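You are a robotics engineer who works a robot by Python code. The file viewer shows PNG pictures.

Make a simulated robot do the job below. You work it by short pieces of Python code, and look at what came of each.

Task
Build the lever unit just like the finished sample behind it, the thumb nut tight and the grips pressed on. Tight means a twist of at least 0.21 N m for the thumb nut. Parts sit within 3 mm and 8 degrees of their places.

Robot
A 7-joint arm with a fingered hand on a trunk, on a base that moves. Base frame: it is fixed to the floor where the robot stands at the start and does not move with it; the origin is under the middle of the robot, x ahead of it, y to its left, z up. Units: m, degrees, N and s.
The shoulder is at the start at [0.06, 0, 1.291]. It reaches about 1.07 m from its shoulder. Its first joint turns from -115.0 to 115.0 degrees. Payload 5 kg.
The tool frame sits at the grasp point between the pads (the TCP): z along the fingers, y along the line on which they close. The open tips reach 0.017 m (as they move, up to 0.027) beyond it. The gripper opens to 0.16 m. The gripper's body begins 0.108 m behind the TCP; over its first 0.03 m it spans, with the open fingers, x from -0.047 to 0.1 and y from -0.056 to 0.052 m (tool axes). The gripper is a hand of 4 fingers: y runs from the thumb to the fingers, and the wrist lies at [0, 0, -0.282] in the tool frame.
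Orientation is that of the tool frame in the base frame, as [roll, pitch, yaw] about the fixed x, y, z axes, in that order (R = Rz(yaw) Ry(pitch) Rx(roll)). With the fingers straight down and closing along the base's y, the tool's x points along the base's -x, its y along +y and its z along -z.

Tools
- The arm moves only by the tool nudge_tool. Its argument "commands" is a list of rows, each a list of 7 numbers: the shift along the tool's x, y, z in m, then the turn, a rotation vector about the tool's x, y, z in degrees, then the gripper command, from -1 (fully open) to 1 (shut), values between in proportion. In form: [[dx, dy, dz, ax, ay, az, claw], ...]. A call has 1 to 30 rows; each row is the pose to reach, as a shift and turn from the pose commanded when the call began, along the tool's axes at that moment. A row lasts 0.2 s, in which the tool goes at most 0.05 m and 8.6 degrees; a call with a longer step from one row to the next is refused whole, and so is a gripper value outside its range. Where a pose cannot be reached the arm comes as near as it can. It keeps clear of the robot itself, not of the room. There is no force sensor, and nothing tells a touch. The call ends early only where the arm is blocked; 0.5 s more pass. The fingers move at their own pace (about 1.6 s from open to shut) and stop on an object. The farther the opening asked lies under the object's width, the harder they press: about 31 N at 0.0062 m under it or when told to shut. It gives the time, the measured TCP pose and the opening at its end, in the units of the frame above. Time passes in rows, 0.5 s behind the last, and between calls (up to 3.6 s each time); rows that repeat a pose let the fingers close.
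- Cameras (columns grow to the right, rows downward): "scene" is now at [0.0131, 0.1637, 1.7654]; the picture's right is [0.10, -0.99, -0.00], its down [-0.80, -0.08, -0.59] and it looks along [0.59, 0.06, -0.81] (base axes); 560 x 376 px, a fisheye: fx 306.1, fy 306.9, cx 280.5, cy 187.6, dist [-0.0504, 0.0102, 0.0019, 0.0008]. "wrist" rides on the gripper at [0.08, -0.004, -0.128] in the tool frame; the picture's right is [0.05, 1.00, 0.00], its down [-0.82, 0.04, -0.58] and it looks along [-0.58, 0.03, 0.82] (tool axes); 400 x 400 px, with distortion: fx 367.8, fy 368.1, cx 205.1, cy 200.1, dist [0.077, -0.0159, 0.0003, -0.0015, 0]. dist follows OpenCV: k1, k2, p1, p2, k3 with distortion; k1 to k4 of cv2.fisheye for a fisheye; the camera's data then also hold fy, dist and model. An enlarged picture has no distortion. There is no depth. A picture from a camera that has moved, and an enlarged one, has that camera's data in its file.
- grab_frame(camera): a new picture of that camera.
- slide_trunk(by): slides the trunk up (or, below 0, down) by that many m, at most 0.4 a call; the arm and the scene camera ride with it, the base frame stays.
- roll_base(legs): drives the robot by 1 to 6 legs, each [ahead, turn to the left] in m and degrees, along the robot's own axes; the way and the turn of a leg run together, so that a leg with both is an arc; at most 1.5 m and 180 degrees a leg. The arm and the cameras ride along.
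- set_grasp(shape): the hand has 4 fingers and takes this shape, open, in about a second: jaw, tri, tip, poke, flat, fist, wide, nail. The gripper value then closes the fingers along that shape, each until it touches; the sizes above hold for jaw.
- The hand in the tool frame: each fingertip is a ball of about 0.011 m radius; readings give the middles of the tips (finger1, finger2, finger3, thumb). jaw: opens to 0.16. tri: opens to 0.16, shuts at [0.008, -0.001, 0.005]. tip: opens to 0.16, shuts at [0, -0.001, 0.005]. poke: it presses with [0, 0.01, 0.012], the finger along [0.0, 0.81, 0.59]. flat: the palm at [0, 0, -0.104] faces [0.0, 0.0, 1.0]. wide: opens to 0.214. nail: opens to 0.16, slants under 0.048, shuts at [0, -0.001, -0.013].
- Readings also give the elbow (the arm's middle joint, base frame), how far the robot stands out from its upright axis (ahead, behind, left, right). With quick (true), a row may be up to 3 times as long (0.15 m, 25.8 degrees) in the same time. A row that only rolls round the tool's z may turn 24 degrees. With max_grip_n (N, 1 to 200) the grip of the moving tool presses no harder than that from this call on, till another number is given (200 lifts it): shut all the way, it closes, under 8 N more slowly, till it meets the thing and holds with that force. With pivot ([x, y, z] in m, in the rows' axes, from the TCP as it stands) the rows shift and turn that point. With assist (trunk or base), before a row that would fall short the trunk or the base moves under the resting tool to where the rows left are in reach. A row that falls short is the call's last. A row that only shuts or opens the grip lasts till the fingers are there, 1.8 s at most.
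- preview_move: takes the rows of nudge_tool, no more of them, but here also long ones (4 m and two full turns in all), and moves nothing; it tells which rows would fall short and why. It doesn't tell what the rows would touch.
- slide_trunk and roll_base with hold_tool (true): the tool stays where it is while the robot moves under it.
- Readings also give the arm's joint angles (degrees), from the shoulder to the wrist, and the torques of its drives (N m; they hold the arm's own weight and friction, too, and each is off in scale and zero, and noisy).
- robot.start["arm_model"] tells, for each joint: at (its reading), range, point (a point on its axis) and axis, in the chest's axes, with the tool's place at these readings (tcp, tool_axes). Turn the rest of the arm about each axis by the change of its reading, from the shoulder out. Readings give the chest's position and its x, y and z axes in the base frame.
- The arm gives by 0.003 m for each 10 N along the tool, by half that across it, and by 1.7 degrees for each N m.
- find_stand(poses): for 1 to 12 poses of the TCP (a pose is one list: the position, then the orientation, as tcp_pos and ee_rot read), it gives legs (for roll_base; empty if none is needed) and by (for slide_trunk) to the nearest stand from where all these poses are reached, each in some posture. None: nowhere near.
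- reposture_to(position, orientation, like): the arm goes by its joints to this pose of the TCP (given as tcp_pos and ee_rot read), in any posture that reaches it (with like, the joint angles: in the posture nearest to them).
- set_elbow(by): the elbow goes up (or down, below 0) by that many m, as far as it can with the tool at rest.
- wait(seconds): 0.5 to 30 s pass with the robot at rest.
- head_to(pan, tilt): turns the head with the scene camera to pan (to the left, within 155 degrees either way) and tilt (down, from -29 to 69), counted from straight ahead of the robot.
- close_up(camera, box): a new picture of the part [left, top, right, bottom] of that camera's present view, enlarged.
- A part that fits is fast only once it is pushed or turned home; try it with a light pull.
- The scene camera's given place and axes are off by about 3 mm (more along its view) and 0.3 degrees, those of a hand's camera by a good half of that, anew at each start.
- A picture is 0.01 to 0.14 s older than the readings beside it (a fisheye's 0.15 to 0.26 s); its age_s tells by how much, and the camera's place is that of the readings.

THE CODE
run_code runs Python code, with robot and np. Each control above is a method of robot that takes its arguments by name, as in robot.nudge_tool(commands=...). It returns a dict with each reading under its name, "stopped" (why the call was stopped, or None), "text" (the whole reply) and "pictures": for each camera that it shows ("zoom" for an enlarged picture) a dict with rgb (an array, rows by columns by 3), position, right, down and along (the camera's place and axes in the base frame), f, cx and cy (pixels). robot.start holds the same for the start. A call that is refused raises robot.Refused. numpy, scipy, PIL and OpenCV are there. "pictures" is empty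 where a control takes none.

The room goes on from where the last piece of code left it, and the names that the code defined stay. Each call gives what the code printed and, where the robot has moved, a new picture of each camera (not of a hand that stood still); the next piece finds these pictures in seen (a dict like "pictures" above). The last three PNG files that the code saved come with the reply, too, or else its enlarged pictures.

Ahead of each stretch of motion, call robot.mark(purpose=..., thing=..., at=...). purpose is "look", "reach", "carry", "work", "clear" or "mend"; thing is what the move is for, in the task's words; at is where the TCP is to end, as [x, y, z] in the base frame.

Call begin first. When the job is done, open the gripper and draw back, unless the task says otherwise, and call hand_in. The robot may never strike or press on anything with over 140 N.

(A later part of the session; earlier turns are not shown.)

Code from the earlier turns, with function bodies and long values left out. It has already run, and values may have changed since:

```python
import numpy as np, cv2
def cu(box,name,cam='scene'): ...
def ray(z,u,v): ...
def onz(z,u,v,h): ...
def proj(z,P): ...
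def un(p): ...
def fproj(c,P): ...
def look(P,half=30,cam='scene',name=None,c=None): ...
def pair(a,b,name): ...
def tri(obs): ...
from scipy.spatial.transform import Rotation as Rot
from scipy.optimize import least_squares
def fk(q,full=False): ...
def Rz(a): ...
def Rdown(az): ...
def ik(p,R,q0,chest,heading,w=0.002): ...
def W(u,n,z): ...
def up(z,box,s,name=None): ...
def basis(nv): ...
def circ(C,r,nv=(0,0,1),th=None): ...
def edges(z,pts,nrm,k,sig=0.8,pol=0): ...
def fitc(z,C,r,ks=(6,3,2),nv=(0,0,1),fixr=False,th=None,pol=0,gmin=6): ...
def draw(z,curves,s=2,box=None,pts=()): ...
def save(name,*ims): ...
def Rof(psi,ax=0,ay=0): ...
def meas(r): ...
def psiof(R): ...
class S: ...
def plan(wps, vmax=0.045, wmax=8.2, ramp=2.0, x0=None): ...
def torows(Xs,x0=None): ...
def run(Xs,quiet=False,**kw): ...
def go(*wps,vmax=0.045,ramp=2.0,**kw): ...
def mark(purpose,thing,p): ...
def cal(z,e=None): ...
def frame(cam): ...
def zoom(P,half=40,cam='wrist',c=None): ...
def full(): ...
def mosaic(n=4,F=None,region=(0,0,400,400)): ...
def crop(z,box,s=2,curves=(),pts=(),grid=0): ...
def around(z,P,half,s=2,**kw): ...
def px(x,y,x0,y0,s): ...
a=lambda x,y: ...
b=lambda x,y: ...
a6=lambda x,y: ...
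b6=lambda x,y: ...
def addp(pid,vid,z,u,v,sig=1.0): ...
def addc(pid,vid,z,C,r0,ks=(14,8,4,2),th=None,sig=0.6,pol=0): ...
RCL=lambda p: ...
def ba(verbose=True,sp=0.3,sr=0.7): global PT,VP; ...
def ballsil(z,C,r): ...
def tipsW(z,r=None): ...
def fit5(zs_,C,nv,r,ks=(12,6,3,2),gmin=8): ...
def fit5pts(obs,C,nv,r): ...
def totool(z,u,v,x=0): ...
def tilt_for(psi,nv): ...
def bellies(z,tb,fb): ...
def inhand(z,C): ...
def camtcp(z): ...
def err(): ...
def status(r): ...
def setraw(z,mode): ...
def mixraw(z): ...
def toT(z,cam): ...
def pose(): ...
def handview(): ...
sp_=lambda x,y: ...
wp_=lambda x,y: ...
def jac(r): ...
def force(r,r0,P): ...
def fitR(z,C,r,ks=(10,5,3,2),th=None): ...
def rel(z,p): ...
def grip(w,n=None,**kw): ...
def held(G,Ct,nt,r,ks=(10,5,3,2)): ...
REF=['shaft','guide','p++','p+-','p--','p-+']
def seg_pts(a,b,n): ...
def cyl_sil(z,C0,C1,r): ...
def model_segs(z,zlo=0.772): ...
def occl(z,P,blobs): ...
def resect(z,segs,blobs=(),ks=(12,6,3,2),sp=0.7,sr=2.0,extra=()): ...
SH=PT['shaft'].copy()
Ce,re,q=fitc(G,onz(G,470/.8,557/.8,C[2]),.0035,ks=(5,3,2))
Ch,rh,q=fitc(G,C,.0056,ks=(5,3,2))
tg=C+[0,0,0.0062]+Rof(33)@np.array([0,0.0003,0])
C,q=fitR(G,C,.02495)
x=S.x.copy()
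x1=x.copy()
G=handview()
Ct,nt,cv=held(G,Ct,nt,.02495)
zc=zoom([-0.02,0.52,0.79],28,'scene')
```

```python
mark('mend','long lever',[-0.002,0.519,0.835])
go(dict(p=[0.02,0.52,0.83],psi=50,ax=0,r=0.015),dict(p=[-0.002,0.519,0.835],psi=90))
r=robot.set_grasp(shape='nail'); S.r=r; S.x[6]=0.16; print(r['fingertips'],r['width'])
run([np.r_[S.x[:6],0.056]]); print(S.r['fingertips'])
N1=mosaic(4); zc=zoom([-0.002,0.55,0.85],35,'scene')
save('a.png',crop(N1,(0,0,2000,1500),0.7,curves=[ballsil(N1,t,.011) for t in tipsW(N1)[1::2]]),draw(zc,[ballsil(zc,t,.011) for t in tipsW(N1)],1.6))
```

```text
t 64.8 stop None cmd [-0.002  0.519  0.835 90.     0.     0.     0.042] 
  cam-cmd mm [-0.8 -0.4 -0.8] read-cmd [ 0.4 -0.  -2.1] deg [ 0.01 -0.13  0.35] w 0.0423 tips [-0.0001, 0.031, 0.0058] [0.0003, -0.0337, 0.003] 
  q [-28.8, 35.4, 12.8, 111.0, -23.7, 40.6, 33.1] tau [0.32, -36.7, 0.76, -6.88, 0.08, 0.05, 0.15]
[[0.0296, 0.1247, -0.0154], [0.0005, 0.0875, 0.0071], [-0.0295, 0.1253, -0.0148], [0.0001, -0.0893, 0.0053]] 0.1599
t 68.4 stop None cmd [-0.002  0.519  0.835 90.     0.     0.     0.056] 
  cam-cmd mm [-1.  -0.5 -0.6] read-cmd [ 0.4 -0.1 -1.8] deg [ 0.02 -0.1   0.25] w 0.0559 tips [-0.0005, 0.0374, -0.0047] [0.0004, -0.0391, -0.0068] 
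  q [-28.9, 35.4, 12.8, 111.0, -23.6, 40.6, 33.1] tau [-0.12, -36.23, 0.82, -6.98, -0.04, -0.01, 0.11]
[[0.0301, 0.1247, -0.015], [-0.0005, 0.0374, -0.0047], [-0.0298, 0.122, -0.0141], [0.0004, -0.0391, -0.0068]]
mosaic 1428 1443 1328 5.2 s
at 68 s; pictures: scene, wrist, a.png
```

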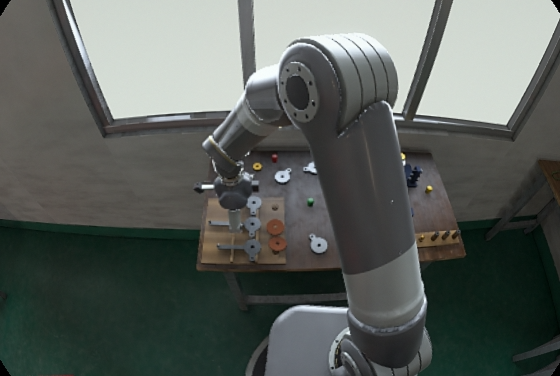

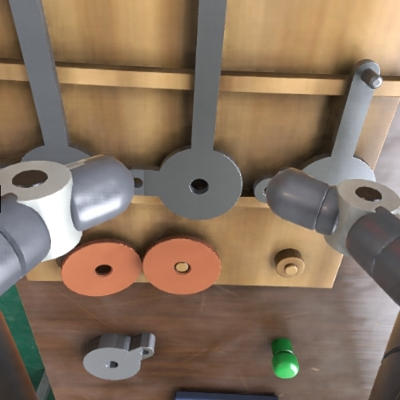

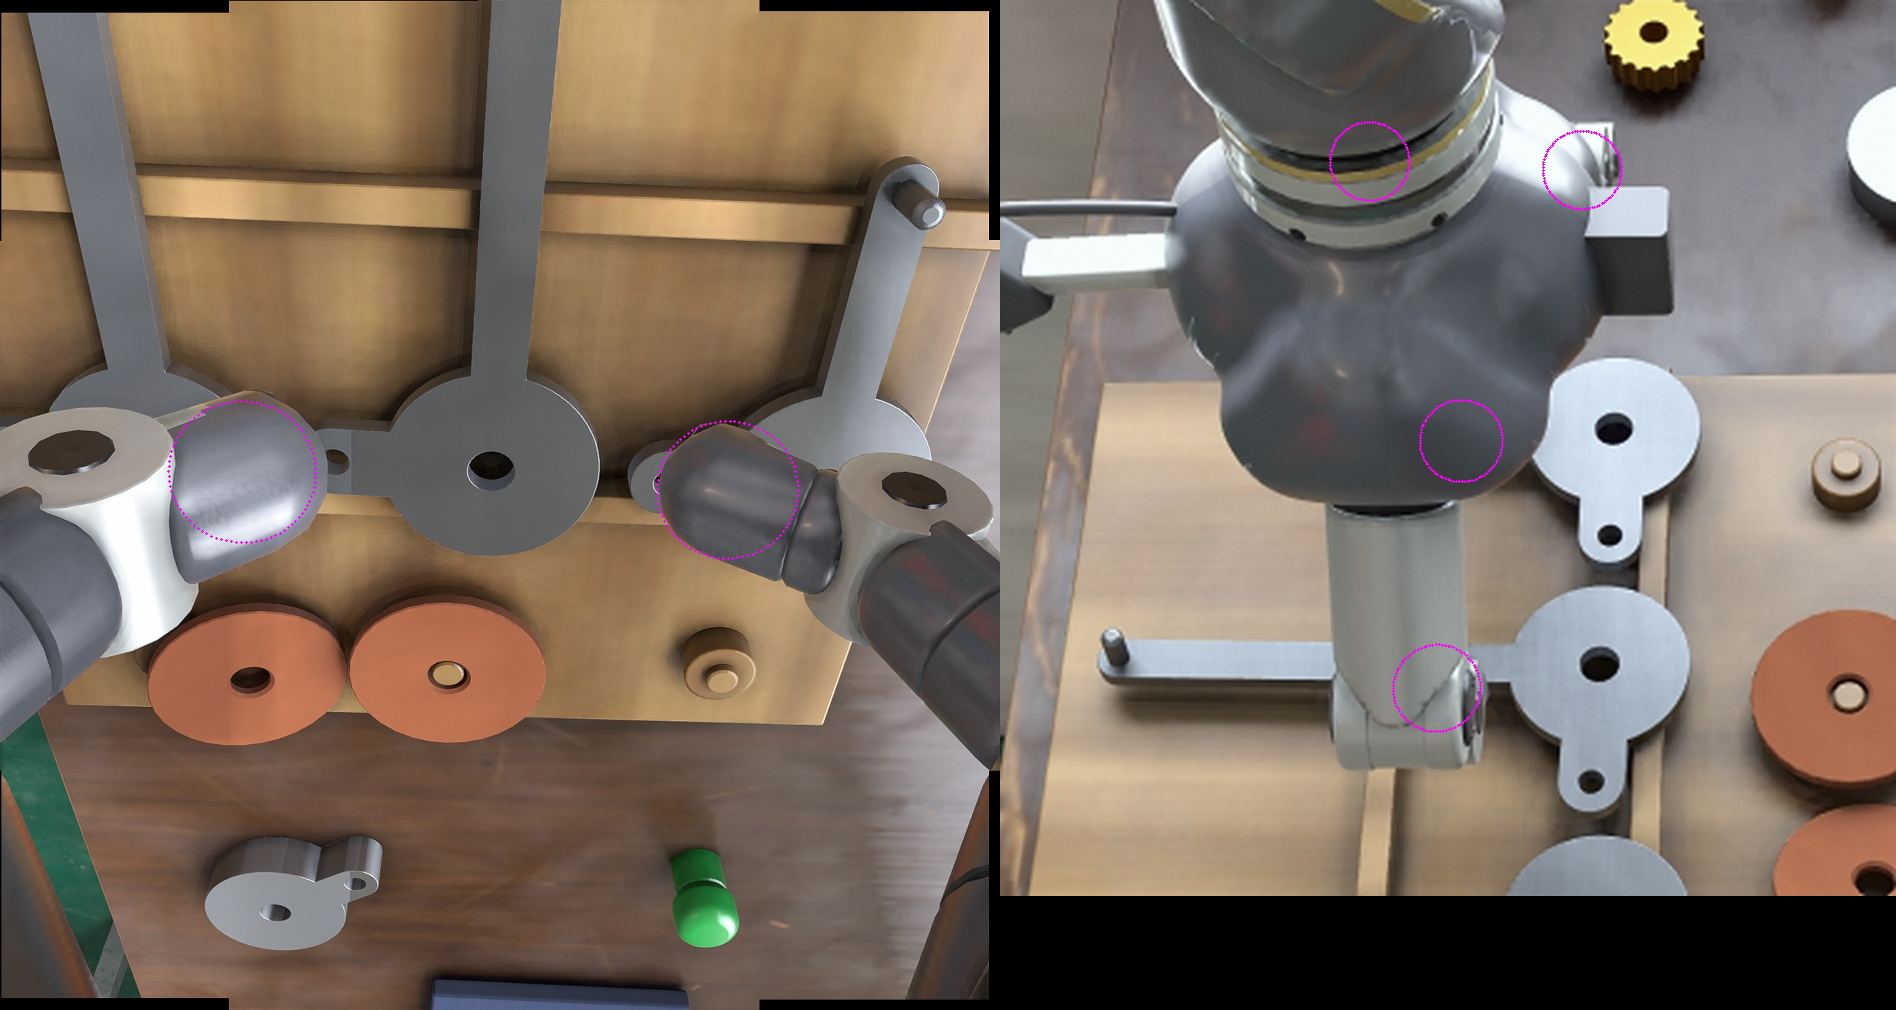

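```python
C,q=fitR(N1,np.array([0.033,0.519,0.7826]),.02495); print(C,q)
Ce,re,q=fitc(N1,C+[0,-0.036,0],.0034,ks=(8,4,2)); print(Ce-C,re,q)
a1=onz(N1,*px(491,5,0,0,.7),C[2]); a2=onz(N1,*px(561,5,0,0,.7),C[2]); print((a1+a2)/2-C)
dl=(a1+a2)/2-C; dl/=np.linalg.norm(dl); LL=C.copy()
tg=C+dl*0.038
mark('reach','long lever',[tg[0],tg[1],0.80])
go(dict(p=rel(N1,[tg[0],tg[1],0.80]),w=0.024,ax=-3,v=0.014)); print(S.r['fingertips'])
G=mosaic(4); zc=zoom([-0.002,0.55,0.80],28,'scene')
save('a.png',crop(G,(200,200,1250,1000),1.3,curves=[ballsil(G,t,.011) for t in tipsW(G)[1::2]]))
save('b.png',draw(zc,[ballsil(zc,t,.011) for t in tipsW(G)],1.6))
```

```text
[0.0331 0.5192 0.7831] 0.6499999999999999
[-0.0005 -0.0361  0.    ] 0.003453442565296215 0.6833333333333332
[-0.0956  0.0017  0.    ]
t 69.9 stop None cmd [-0.0044  0.5201  0.8003 90.     -3.      0.      0.024 ] 
  cam-cmd mm [-0.1 -1.5 -0.1] read-cmd [ 0.2 -0.2 -0.9] deg [-0.27 -0.2   0.05] w 0.0277 tips [0.0, 0.0219, -0.0131] [0.0001, -0.026, -0.0148] 
  q [-31.6, 38.3, 10.6, 112.4, -26.0, 33.1, 40.3] tau [-0.29, -36.47, 0.22, -6.21, -0.06, -0.21, 0.06]
[[0.0302, 0.123, -0.0128], [0.0, 0.0219, -0.0131], [-0.0302, 0.1209, -0.0125], [0.0001, -0.026, -0.0148]]
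mosaic 1428 1443 1328 5.4 s
at 70 s; pictures: scene, wrist, a.png, b.png
```

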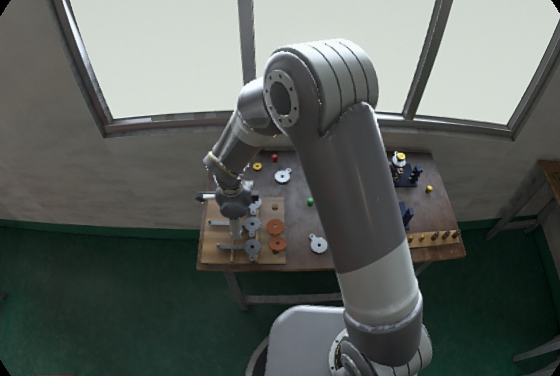

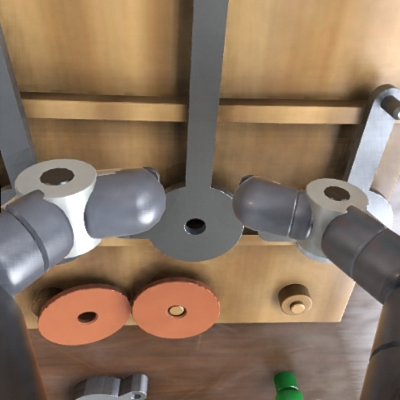

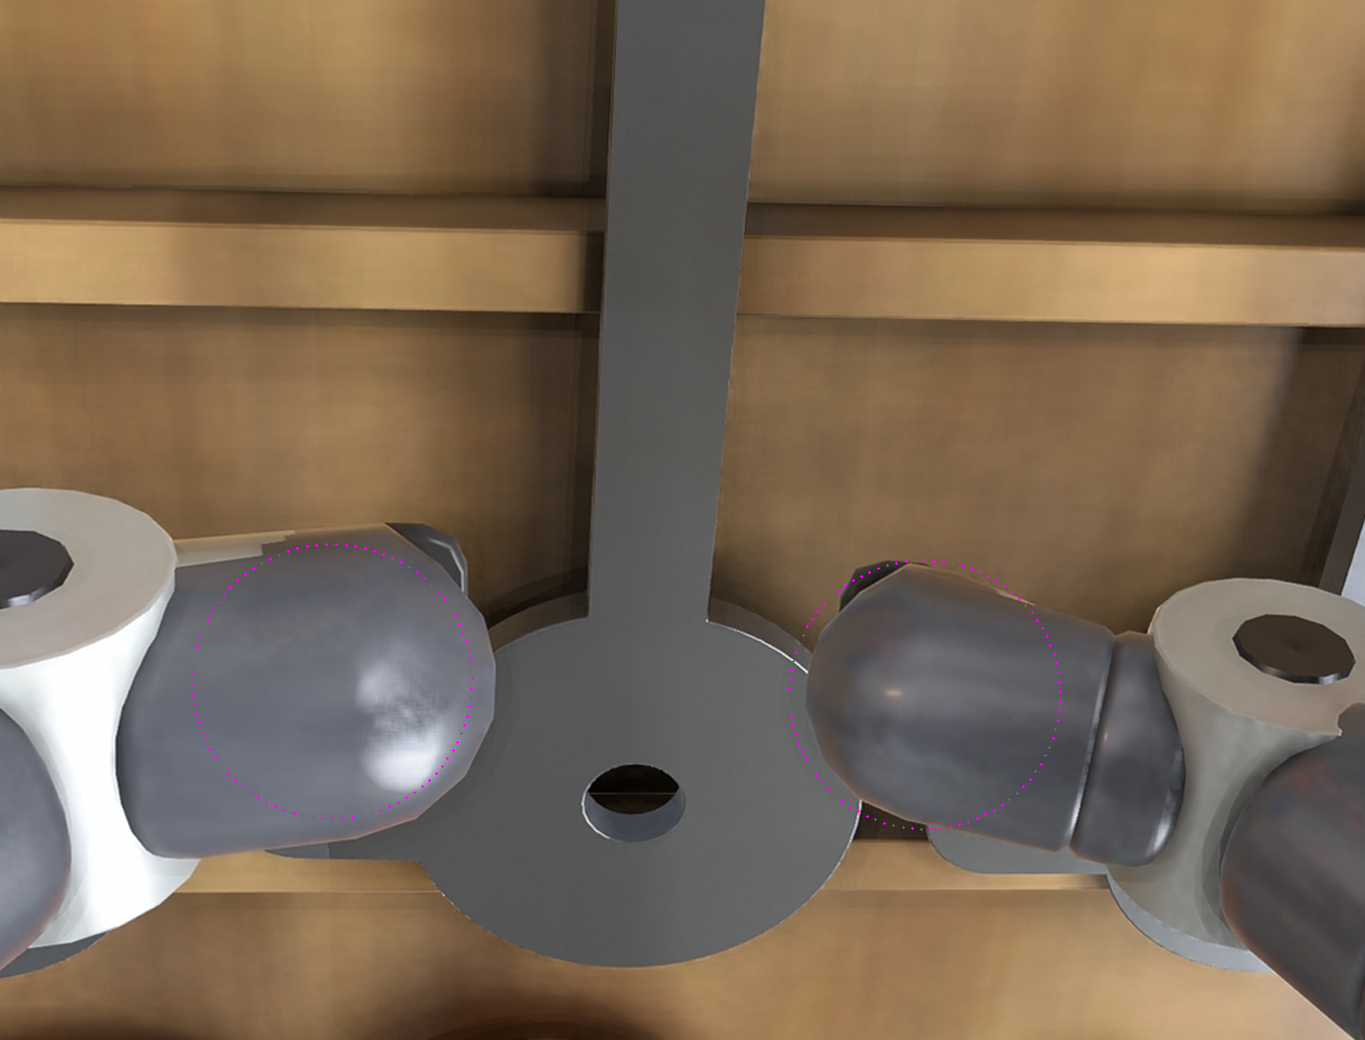

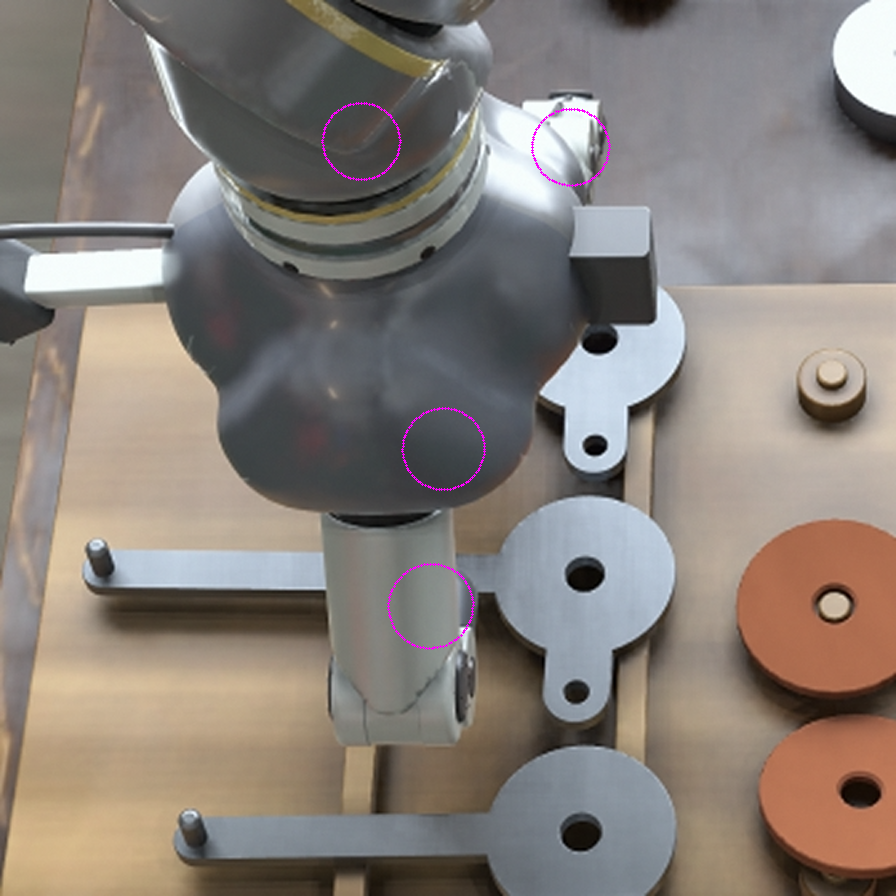

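```python
print('thumb dip',totool(G,*px(12,569,200,200,1.3),.015),'finger dip',totool(G,*px(1293,648,200,200,1.3),.012))
print('nails',totool(G,*px(465,575,200,200,1.3),0.0),totool(G,*px(840,605,200,200,1.3),0.0))
print(bellies(G,px(495,680,200,200,1.3),px(807,697,200,200,1.3)))
C,q=fitR(G,LL,.02495); print(C,q,inhand(G,C))
Ch,rh,q=fitc(G,C,.0054,ks=(5,3,2)); print(Ch,rh,q)
a1=onz(G,*px(616,5,200,200,1.3),C[2]); a2=onz(G,*px(765,5,200,200,1.3),C[2]); print((a1+a2)/2-C,np.linalg.norm(a1-a2))
```

```text
thumb dip [ 0.015  -0.0464 -0.0235] finger dip [ 0.012   0.047  -0.0221]
nails [ 0.     -0.0172  0.0023] [ 0.      0.0161 -0.    ]
(array([ 0.    , -0.0132, -0.0136]), array([ 0.    ,  0.0123, -0.0142]), array([ 0.    , -0.0004, -0.0139]), np.float64(0.025444867853400003))
[0.0337 0.5191 0.7824] 0.55 [-0.0381 -0.0012  0.0178]
[0.0338 0.5192 0.7824] 0.005465520286326214 0.9166666666666667
[-0.0838  0.0016  0.    ] 0.01211590026526324
at 70 s; pictures: none, as the robot has not moved
```

```python
dl=(a1+a2)/2-C; dl/=np.linalg.norm(dl); LL=C.copy()
tg=C+dl*0.039+[0,0.0004,-0.0115]
mark('reach','long lever',tg)
go(dict(p=rel(G,tg),psi=93,ax=-2,v=0.012)); print(S.r['fingertips'])
G=mosaic(3); C,q=fitR(G,LL,.02495); print(C,q,inhand(G,C))
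save('a.png',crop(G,(0,0,1250,1000),1.1,curves=[circ(C,.025)]))
```

```text
t 71.2 stop None cmd [-0.0053  0.521   0.771  93.     -2.      0.      0.024 ] 
  cam-cmd mm [-2.  -0.  -0.4] read-cmd [-1.4 -0.9 -1.8] deg [-0.05  0.2  -0.1 ] w 0.0235 tips [-0.0005, 0.0218, -0.0116] [0.0002, -0.025, -0.0139] 
  q [-31.0, 42.5, 10.9, 111.0, -26.4, 30.7, 38.5] tau [-0.1, -39.19, 0.39, -5.38, 0.04, -0.23, 0.13]
[[0.0301, 0.1218, -0.0122], [-0.0005, 0.0218, -0.0116], [-0.0301, 0.125, -0.0147], [0.0002, -0.025, -0.0139]]
mosaic 1094 1105 1015 3.0 s
[0.0333 0.5194 0.7835] 0.7416666666666667 [-0.0394 -0.0032 -0.0129]
at 71 s; pictures: scene, wrist, a.png
```

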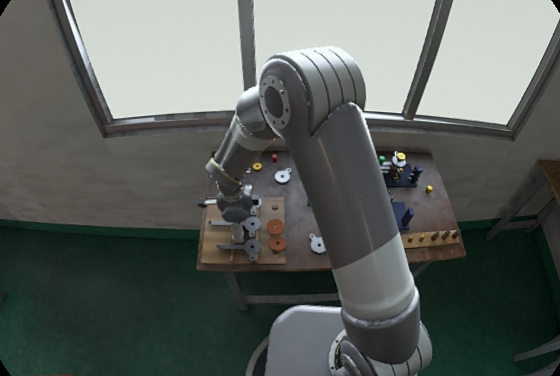

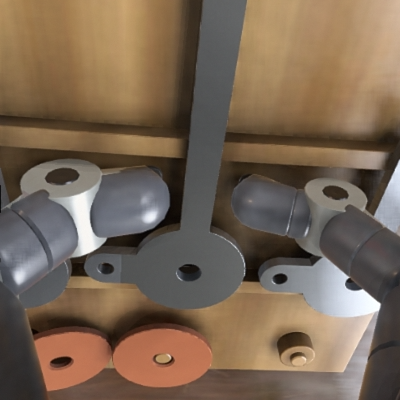

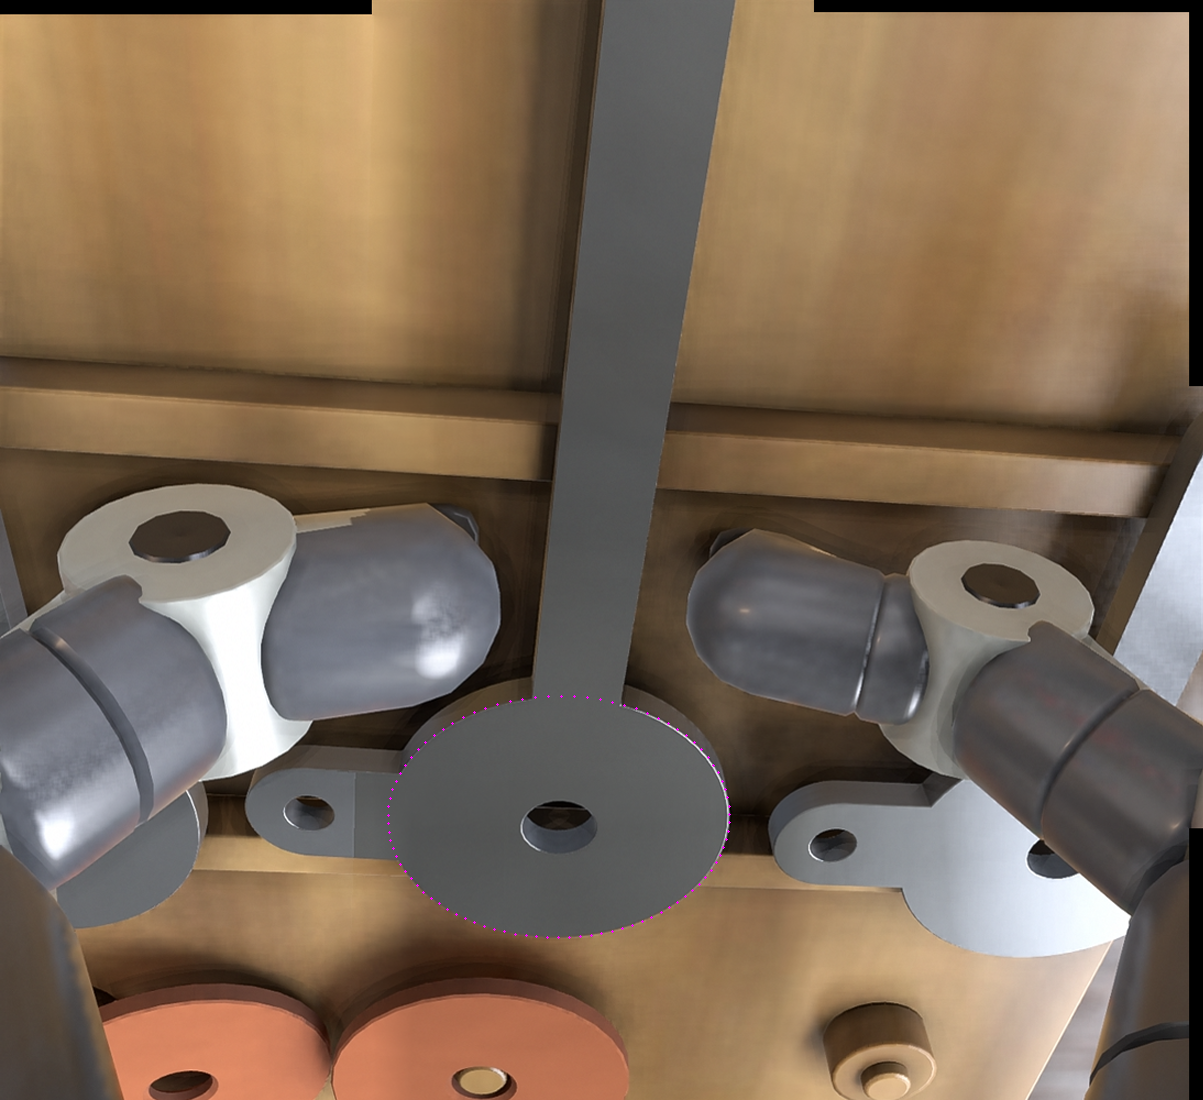

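```python
grip(0.004,10); print(S.r['fingertips'])
G=mosaic(3); Ct,nt,cv=held(G,inhand(G,C),G['Rt'].T@[0,0,1.],.02495)
save('a.png',crop(G,(0,0,1250,1000),1.1,curves=[cv]))
```

```text
t 72.7 stop None cmd [-0.0053  0.521   0.771  93.     -2.      0.      0.004 ] 
  cam-cmd mm [-2.2  0.4 -0.2] read-cmd [-1.6 -0.5 -1.7] deg [ 0.06  0.27 -0.15] w 0.0083 tips [-0.0001, 0.013, -0.013] [0.0008, -0.0176, -0.0144] 
  q [-31.0, 42.4, 10.8, 111.0, -26.4, 30.5, 38.7] tau [-0.6, -38.52, 0.94, -5.41, 0.03, -0.03, 0.11]
[[0.0297, 0.1087, -0.0019], [-0.0001, 0.013, -0.013], [-0.0299, 0.1115, -0.0049], [0.0008, -0.0176, -0.0144]]
mosaic 1094 1105 1015 3.1 s
in hand [-0.0368 -0.0033 -0.0157] [-0.0113  0.0049 -0.9999] q 0.93 world [0.0306 0.5192 0.7863] [ 0.0152 -0.0299  0.9994]
at 73 s; pictures: scene, wrist, a.png
```

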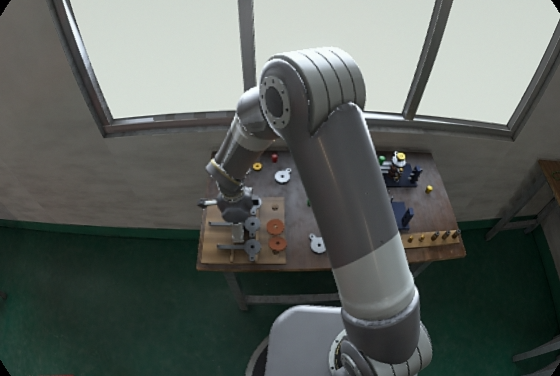

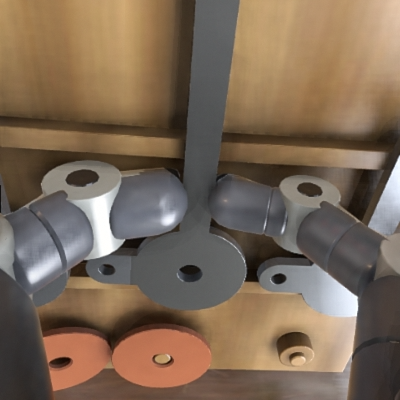

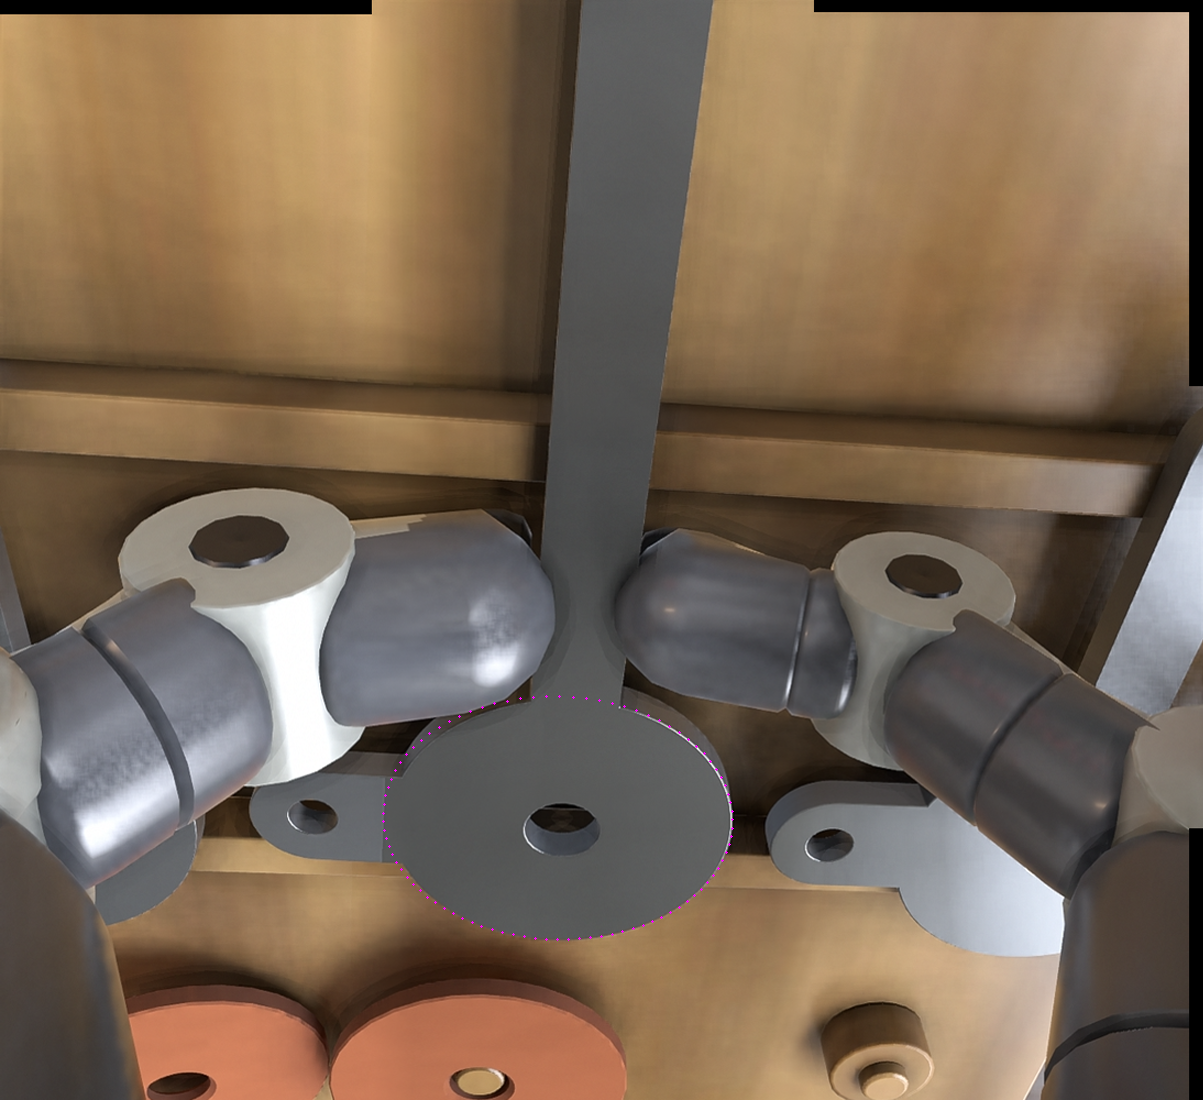

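```python
def arc(c,r,a0,a1,n): 
    t=np.radians(np.linspace(a0,a1,n)); return np.c_[c[0]+r*np.cos(t),c[1]+r*np.sin(t),0*t],np.c_[-np.sin(t),np.cos(t),0*t]
def line(a,b,n):
    a,b=np.array(a,float),np.array(b,float); return a+np.linspace(0,1,n)[:,None]*(b-a),np.tile((b-a)/np.linalg.norm(b-a),(n,1))
def lever_model(L=0.10):
    ps=[arc((0,0),.02497,-65,163,70),arc((0,0),.02497,198,245,12),arc((0,0),.00545,0,350,36),arc((0,-.036),.00342,0,345,24),arc((0,-.036),.009,180,360,20),
        line((-.027,.006,0),(-L,.006,0),30),line((-.027,-.006,0),(-L,-.006,0),30),line((.009,-.025,0),(.009,-.036,0),6),line((-.009,-.025,0),(-.009,-.036,0),6)]
    return np.vstack([p[0] for p in ps]),np.vstack([p[1] for p in ps])
def fitmodel(zs_,model,C,R,ks=(8,4,2,2),gmin=5,pri=(3,0.05),masks=None):
    P,T=model; C=np.array(C,float); R=np.array(R); C0,R0=C.copy(),R.copy()
    for k in ks:
        D=[]
        for i,z in enumerate(zs_):
            Q=C+P@R.T; p=proj(z,Q); t=proj(z,Q+T@R.T*1e-4)-p; nr=np.c_[t[:,1],-t[:,0]]; nr/=np.linalg.norm(nr,axis=1)[:,None]
            e,g=edges(z,p,nr,k); m=g>gmin
            if masks and masks[i]: m&=occl(z,Q,masks[i])
            D.append((z,e,nr,m))
        def f(x):
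            Rr=Rot.from_rotvec(x[3:]*0.02).as_matrix()@R; Q=C+x[:3]*1e-3+P@Rr.T
            return np.concatenate([((proj(z,Q)-e)*nr).sum(1)[m] for z,e,nr,m in D]+[(C+x[:3]*1e-3-C0)*1e3/pri[0],Rot.from_matrix(Rr@R0.T).as_rotvec()/pri[1]])
        s=least_squares(f,np.zeros(6),loss='cauchy',f_scale=max(0.5,k/6))
        C=C+s.x[:3]*1e-3; R=Rot.from_rotvec(s.x[3:]*0.02).as_matrix()@R
    return C,R,float(np.mean(np.abs(s.fun)<1)),C+P@R.T
def tipmask(z,r=None):
    tp=tipsW(z,r); out=[]
    for i,sg,rad in ((1,1,.0105),(3,-1,.013)):
        t=inhand(z,tp[i]); k2=t+np.array([0,sg*.03,-.012 if t[2]<-.008 else -.022]); k3=t+np.array([0,sg*.05,-.05])
        pts=np.vstack([proj(z,ballsil(z,z['tcp']+z['Rt']@c,rr)) for c,rr in ((t,rad),(k2,.016),(k3,.018))])
        out.append(cv2.convexHull(pts.astype(np.float32))[:,0,:])
    return out
def rpy(R): return Rot.from_matrix(R).as_euler('xyz',degrees=True).round(2)
def heldm(G,model,Ct,Rt_,extra=[],**kw):
    C,R,q,cv=fitmodel([G]+extra,model,G['tcp']+G['Rt']@Ct,G['Rt']@Rt_,masks=[tipmask(G)]+[None]*len(extra),**kw)
    print('in hand',inhand(G,C),'world',C,'rpy',rpy(R),'q',round(q,2)); return inhand(G,C),G['Rt'].T@R,cv
LM=lever_model(0.10)
Ct,Rh,cv=heldm(G,LM,inhand(G,C),G['Rt'].T@Rz(0.5),ks=(14,8,4,2,2))
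a_=crop(G,(150,0,950,900),0.9,curves=[cv])
mark('carry','long lever',S.x[:3]+[0,0,0.014])
go(dict(d=[0,0,0.014],v=0.005),ramp=1)
G=mosaic(3); Ct,Rh,cv=heldm(G,LM,Ct,Rh,ks=(14,8,4,2,2))
save('a.png',a_,crop(G,(150,0,950,900),0.9,curves=[cv]))
```

```text
in hand [-0.0396 -0.0028 -0.0132] world [0.0333 0.52   0.7839] rpy [0.94 0.14 0.41] q 0.99
t 74.0 stop None cmd [-0.0053  0.521   0.785  93.     -2.      0.      0.004 ] 
  cam-cmd mm [-1.7  1.6 -1.3] read-cmd [ 0.3  0.  -1.6] deg [ 0.03  0.28 -0.06] w 0.0068 tips [-0.0003, 0.0138, -0.0118] [0.0005, -0.0171, -0.0138] 
  q [-30.4, 40.7, 11.5, 111.4, -26.2, 32.1, 37.5] tau [0.43, -38.42, 1.26, -6.21, -0.01, 0.01, 0.08]
mosaic 1094 1105 1015 2.8 s
in hand [-0.0387 -0.0026 -0.0123] world [0.0327 0.5208 0.7964] rpy [-4.21  3.13  0.65] q 0.92
at 74 s; pictures: scene, wrist, a.png
```

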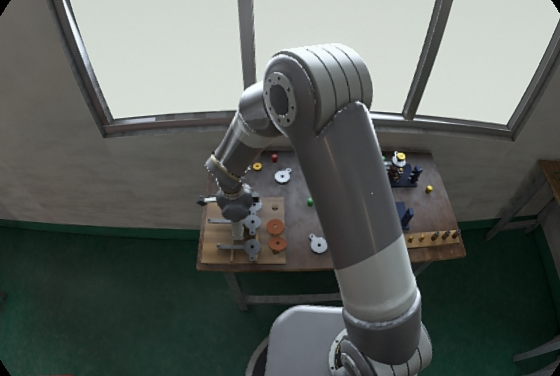

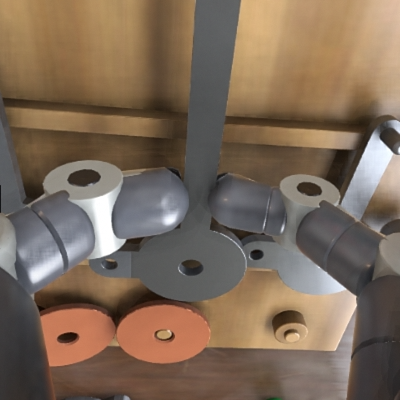

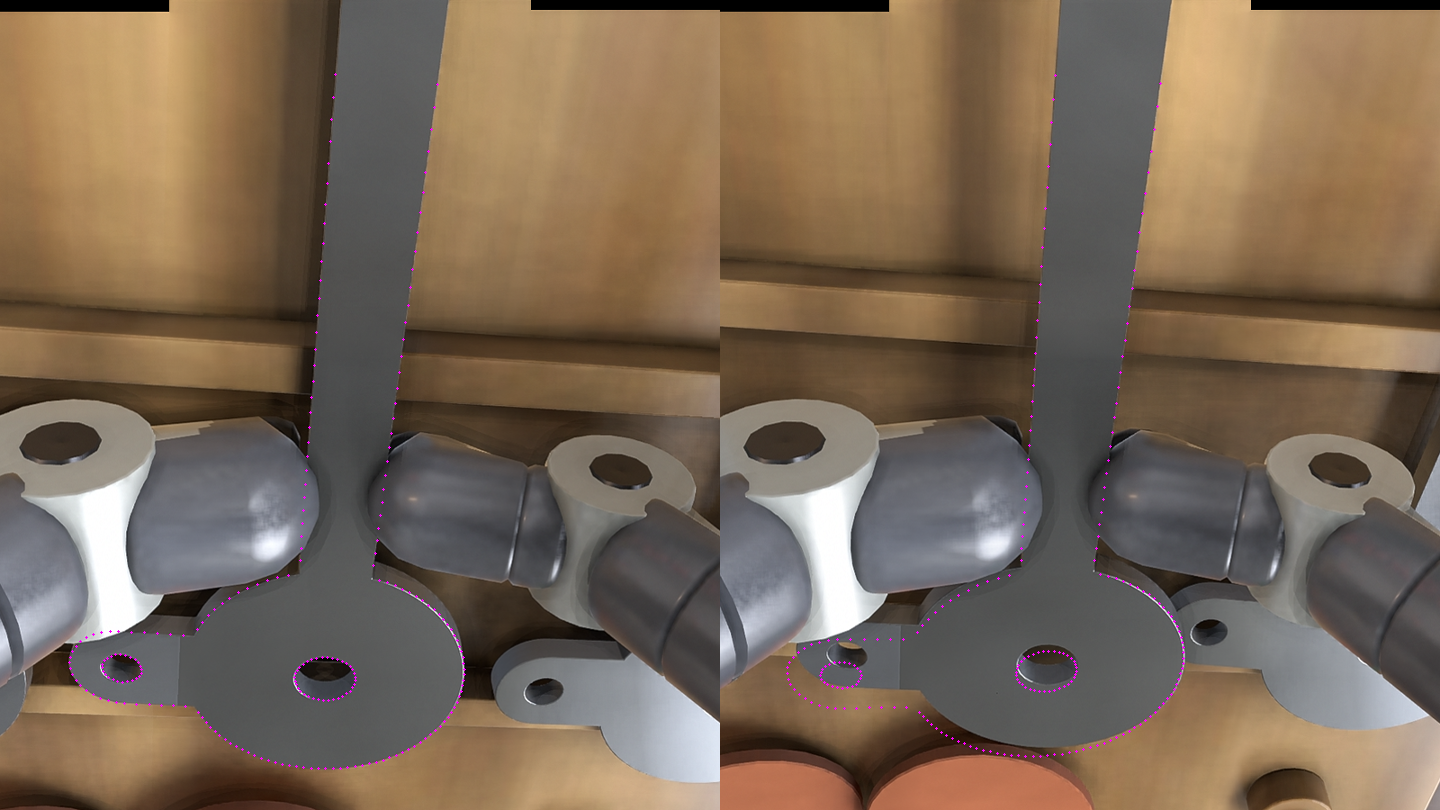

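```python
def initpts(pairs,C,R):
    def f(x):
        Rr=Rot.from_rotvec(x[3:]*0.02).as_matrix()@R
        return np.concatenate([proj(z,C+x[:3]*1e-3+Rr@np.array(P))-[u,v] for P,z,u,v in pairs]+[x[:3]/2,x[3:]/4])
    s=least_squares(f,np.zeros(6)); return C+s.x[:3]*1e-3,Rot.from_rotvec(s.x[3:]*0.02).as_matrix()@R
g=lambda x,y:(G,*px(x-720,y,150,0,.9))
C_,R_=initpts([((0,0,0),*g(1046,665)),((0,-.036,0),*g(846,655)),((-.02425,.006,0),*g(1095,570)),((-.02425,-.006,0),*g(1022,567))],G['tcp']+G['Rt']@np.array([-0.0396,-0.0028,-0.011]),Rz(0.5))
zc=zoom([-0.02,0.52,0.79],28,'scene')
Ct,Rh,cv=heldm(G,LM,inhand(G,C_),G['Rt'].T@R_,ks=(5,3,2,2))
save('a.png',crop(G,(150,0,950,900),0.9,curves=[cv]),draw(zc,[cv],1.5))
```

```text
in hand [-0.0396 -0.0024 -0.0096] world [0.0336 0.5211 0.7937] rpy [0.65 3.92 0.78] q 0.95
at 74 s; pictures: a.png
```

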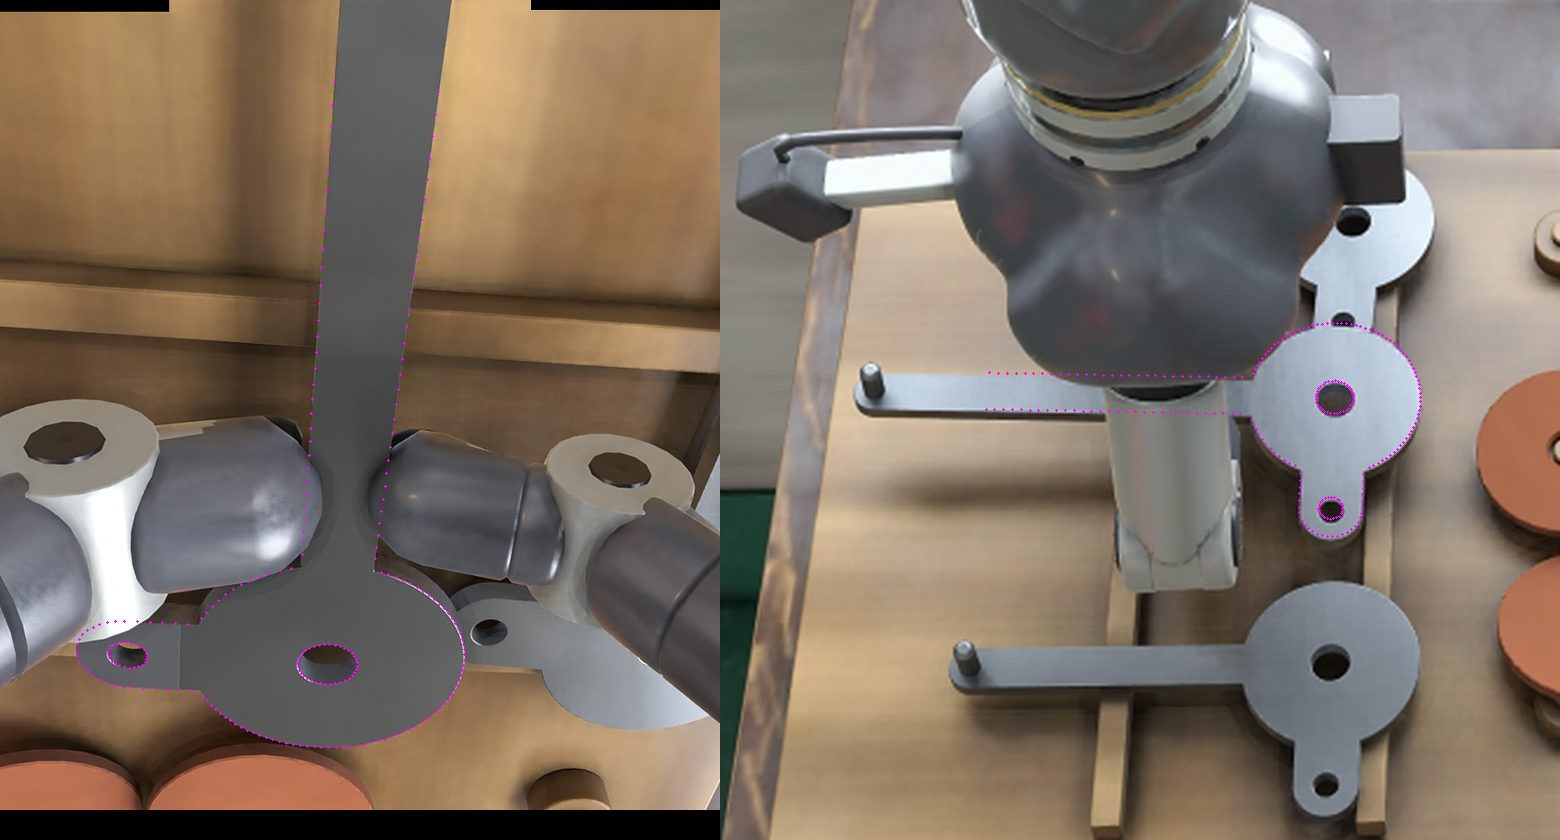

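```python
grip(0.0,20); print(S.r['fingertips'])
G=mosaic(3); Ct,Rh,cv=heldm(G,LM,Ct,Rh,ks=(8,4,2,2))
save('a.png',crop(G,(150,0,950,900),1.1,curves=[cv]))
```

```text
t 74.6 stop None cmd [-0.0053  0.521   0.785  93.     -2.      0.      0.    ] 
  cam-cmd mm [-1.8  1.6 -1.6] read-cmd [ 0.3  0.  -1.9] deg [-0.    0.25 -0.06] w 0.0052 tips [0.0001, 0.0119, -0.012] [0.0005, -0.0171, -0.0138] 
  q [-30.4, 40.7, 11.5, 111.4, -26.2, 32.2, 37.5] tau [0.1, -38.66, 0.04, -5.76, -0.07, 0.03, 0.05]
[[0.03, 0.1028, 0.0024], [0.0001, 0.0119, -0.012], [-0.0294, 0.0949, 0.0035], [0.0005, -0.0171, -0.0138]]
mosaic 1094 1105 1015 2.8 s
in hand [-0.0398 -0.0021 -0.0093] world [0.0337 0.5215 0.7933] rpy [1.05 3.9  1.13] q 0.94
at 75 s; pictures: scene, wrist, a.png
```

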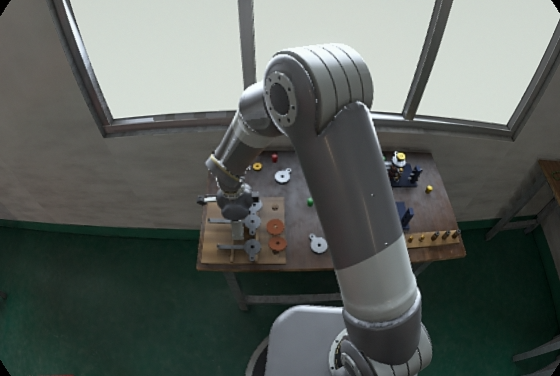

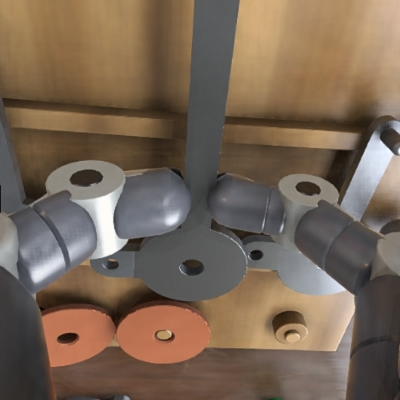

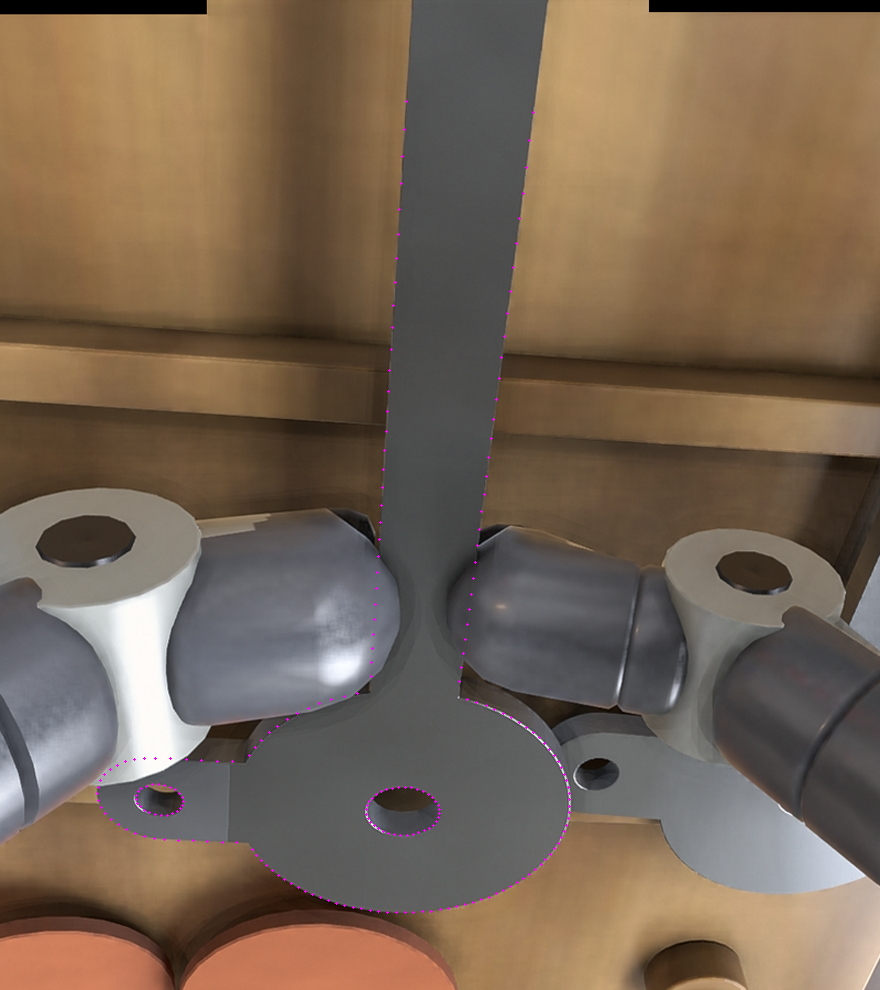

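```python
def toolfor(C,R,Ct,Rh,psi0=None):
    Rt=R@Rh.T; psi0=S.x[3] if psi0 is None else psi0
    s=least_squares(lambda a:Rot.from_matrix(Rof(*a)@Rt.T).as_rotvec(),[psi0,0,0])
    return dict(p=np.array(C)-Rt@Ct,psi=s.x[0],ax=s.x[1],ay=s.x[2])
def Rl(r,p,y): return Rot.from_euler('xyz',[r,p,y],degrees=True).as_matrix()
YAW=-2.6
hv=toolfor([SH[0],SH[1],0.878],Rl(2,0,YAW),Ct,Rh); print(hv)
mark('carry','long lever',hv['p'])
go(dict(d=[0.01,0,0.07],r=0.05,v=0.035),dict(hv,p=hv['p']+[-0.12,0,0.016],r=0.05,v=0.04),dict(hv,p=hv['p']+[0,0,0.012],r=0.008,v=0.03),dict(hv,v=0.01))
G=mosaic(4); Ct,Rh,cv=heldm(G,LM,Ct,Rh,ks=(12,6,3,2))
save('a.png',crop(G,(250,0,1250,1300),1,curves=[cv],pts=[PT[k] for k in REF]))
```

```text
{'p': array([0.4192, 0.561 , 0.8662]), 'psi': np.float64(89.17522645337006), 'ax': np.float64(-2.8271507622404366), 'ay': np.float64(-3.802914577314978)}
t 78.3 stop None cmd [ 0.4192  0.561   0.8662 89.1752 -2.8272 -3.8029  0.    ] 
  cam-cmd mm [-0.  -1.  -0.7] read-cmd [-0.  -1.2 -1.8] deg [-0.18 -0.07 -0.22] w 0.0051 tips [0.0001, 0.0119, -0.012] [-0.0011, -0.0159, -0.0139] 
  q [17.0, 28.0, 9.1, 117.7, -23.6, 36.8, -12.1] tau [-0.79, -34.98, 0.13, -6.91, -0.13, -0.24, 0.09]
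mosaic 1428 1443 1328 6.3 s
in hand [-0.0395 -0.0017 -0.0088] world [0.458  0.5578 0.8772] rpy [ 2.2   0.67 -2.48] q 0.99
at 78 s; pictures: scene, wrist, a.png
```

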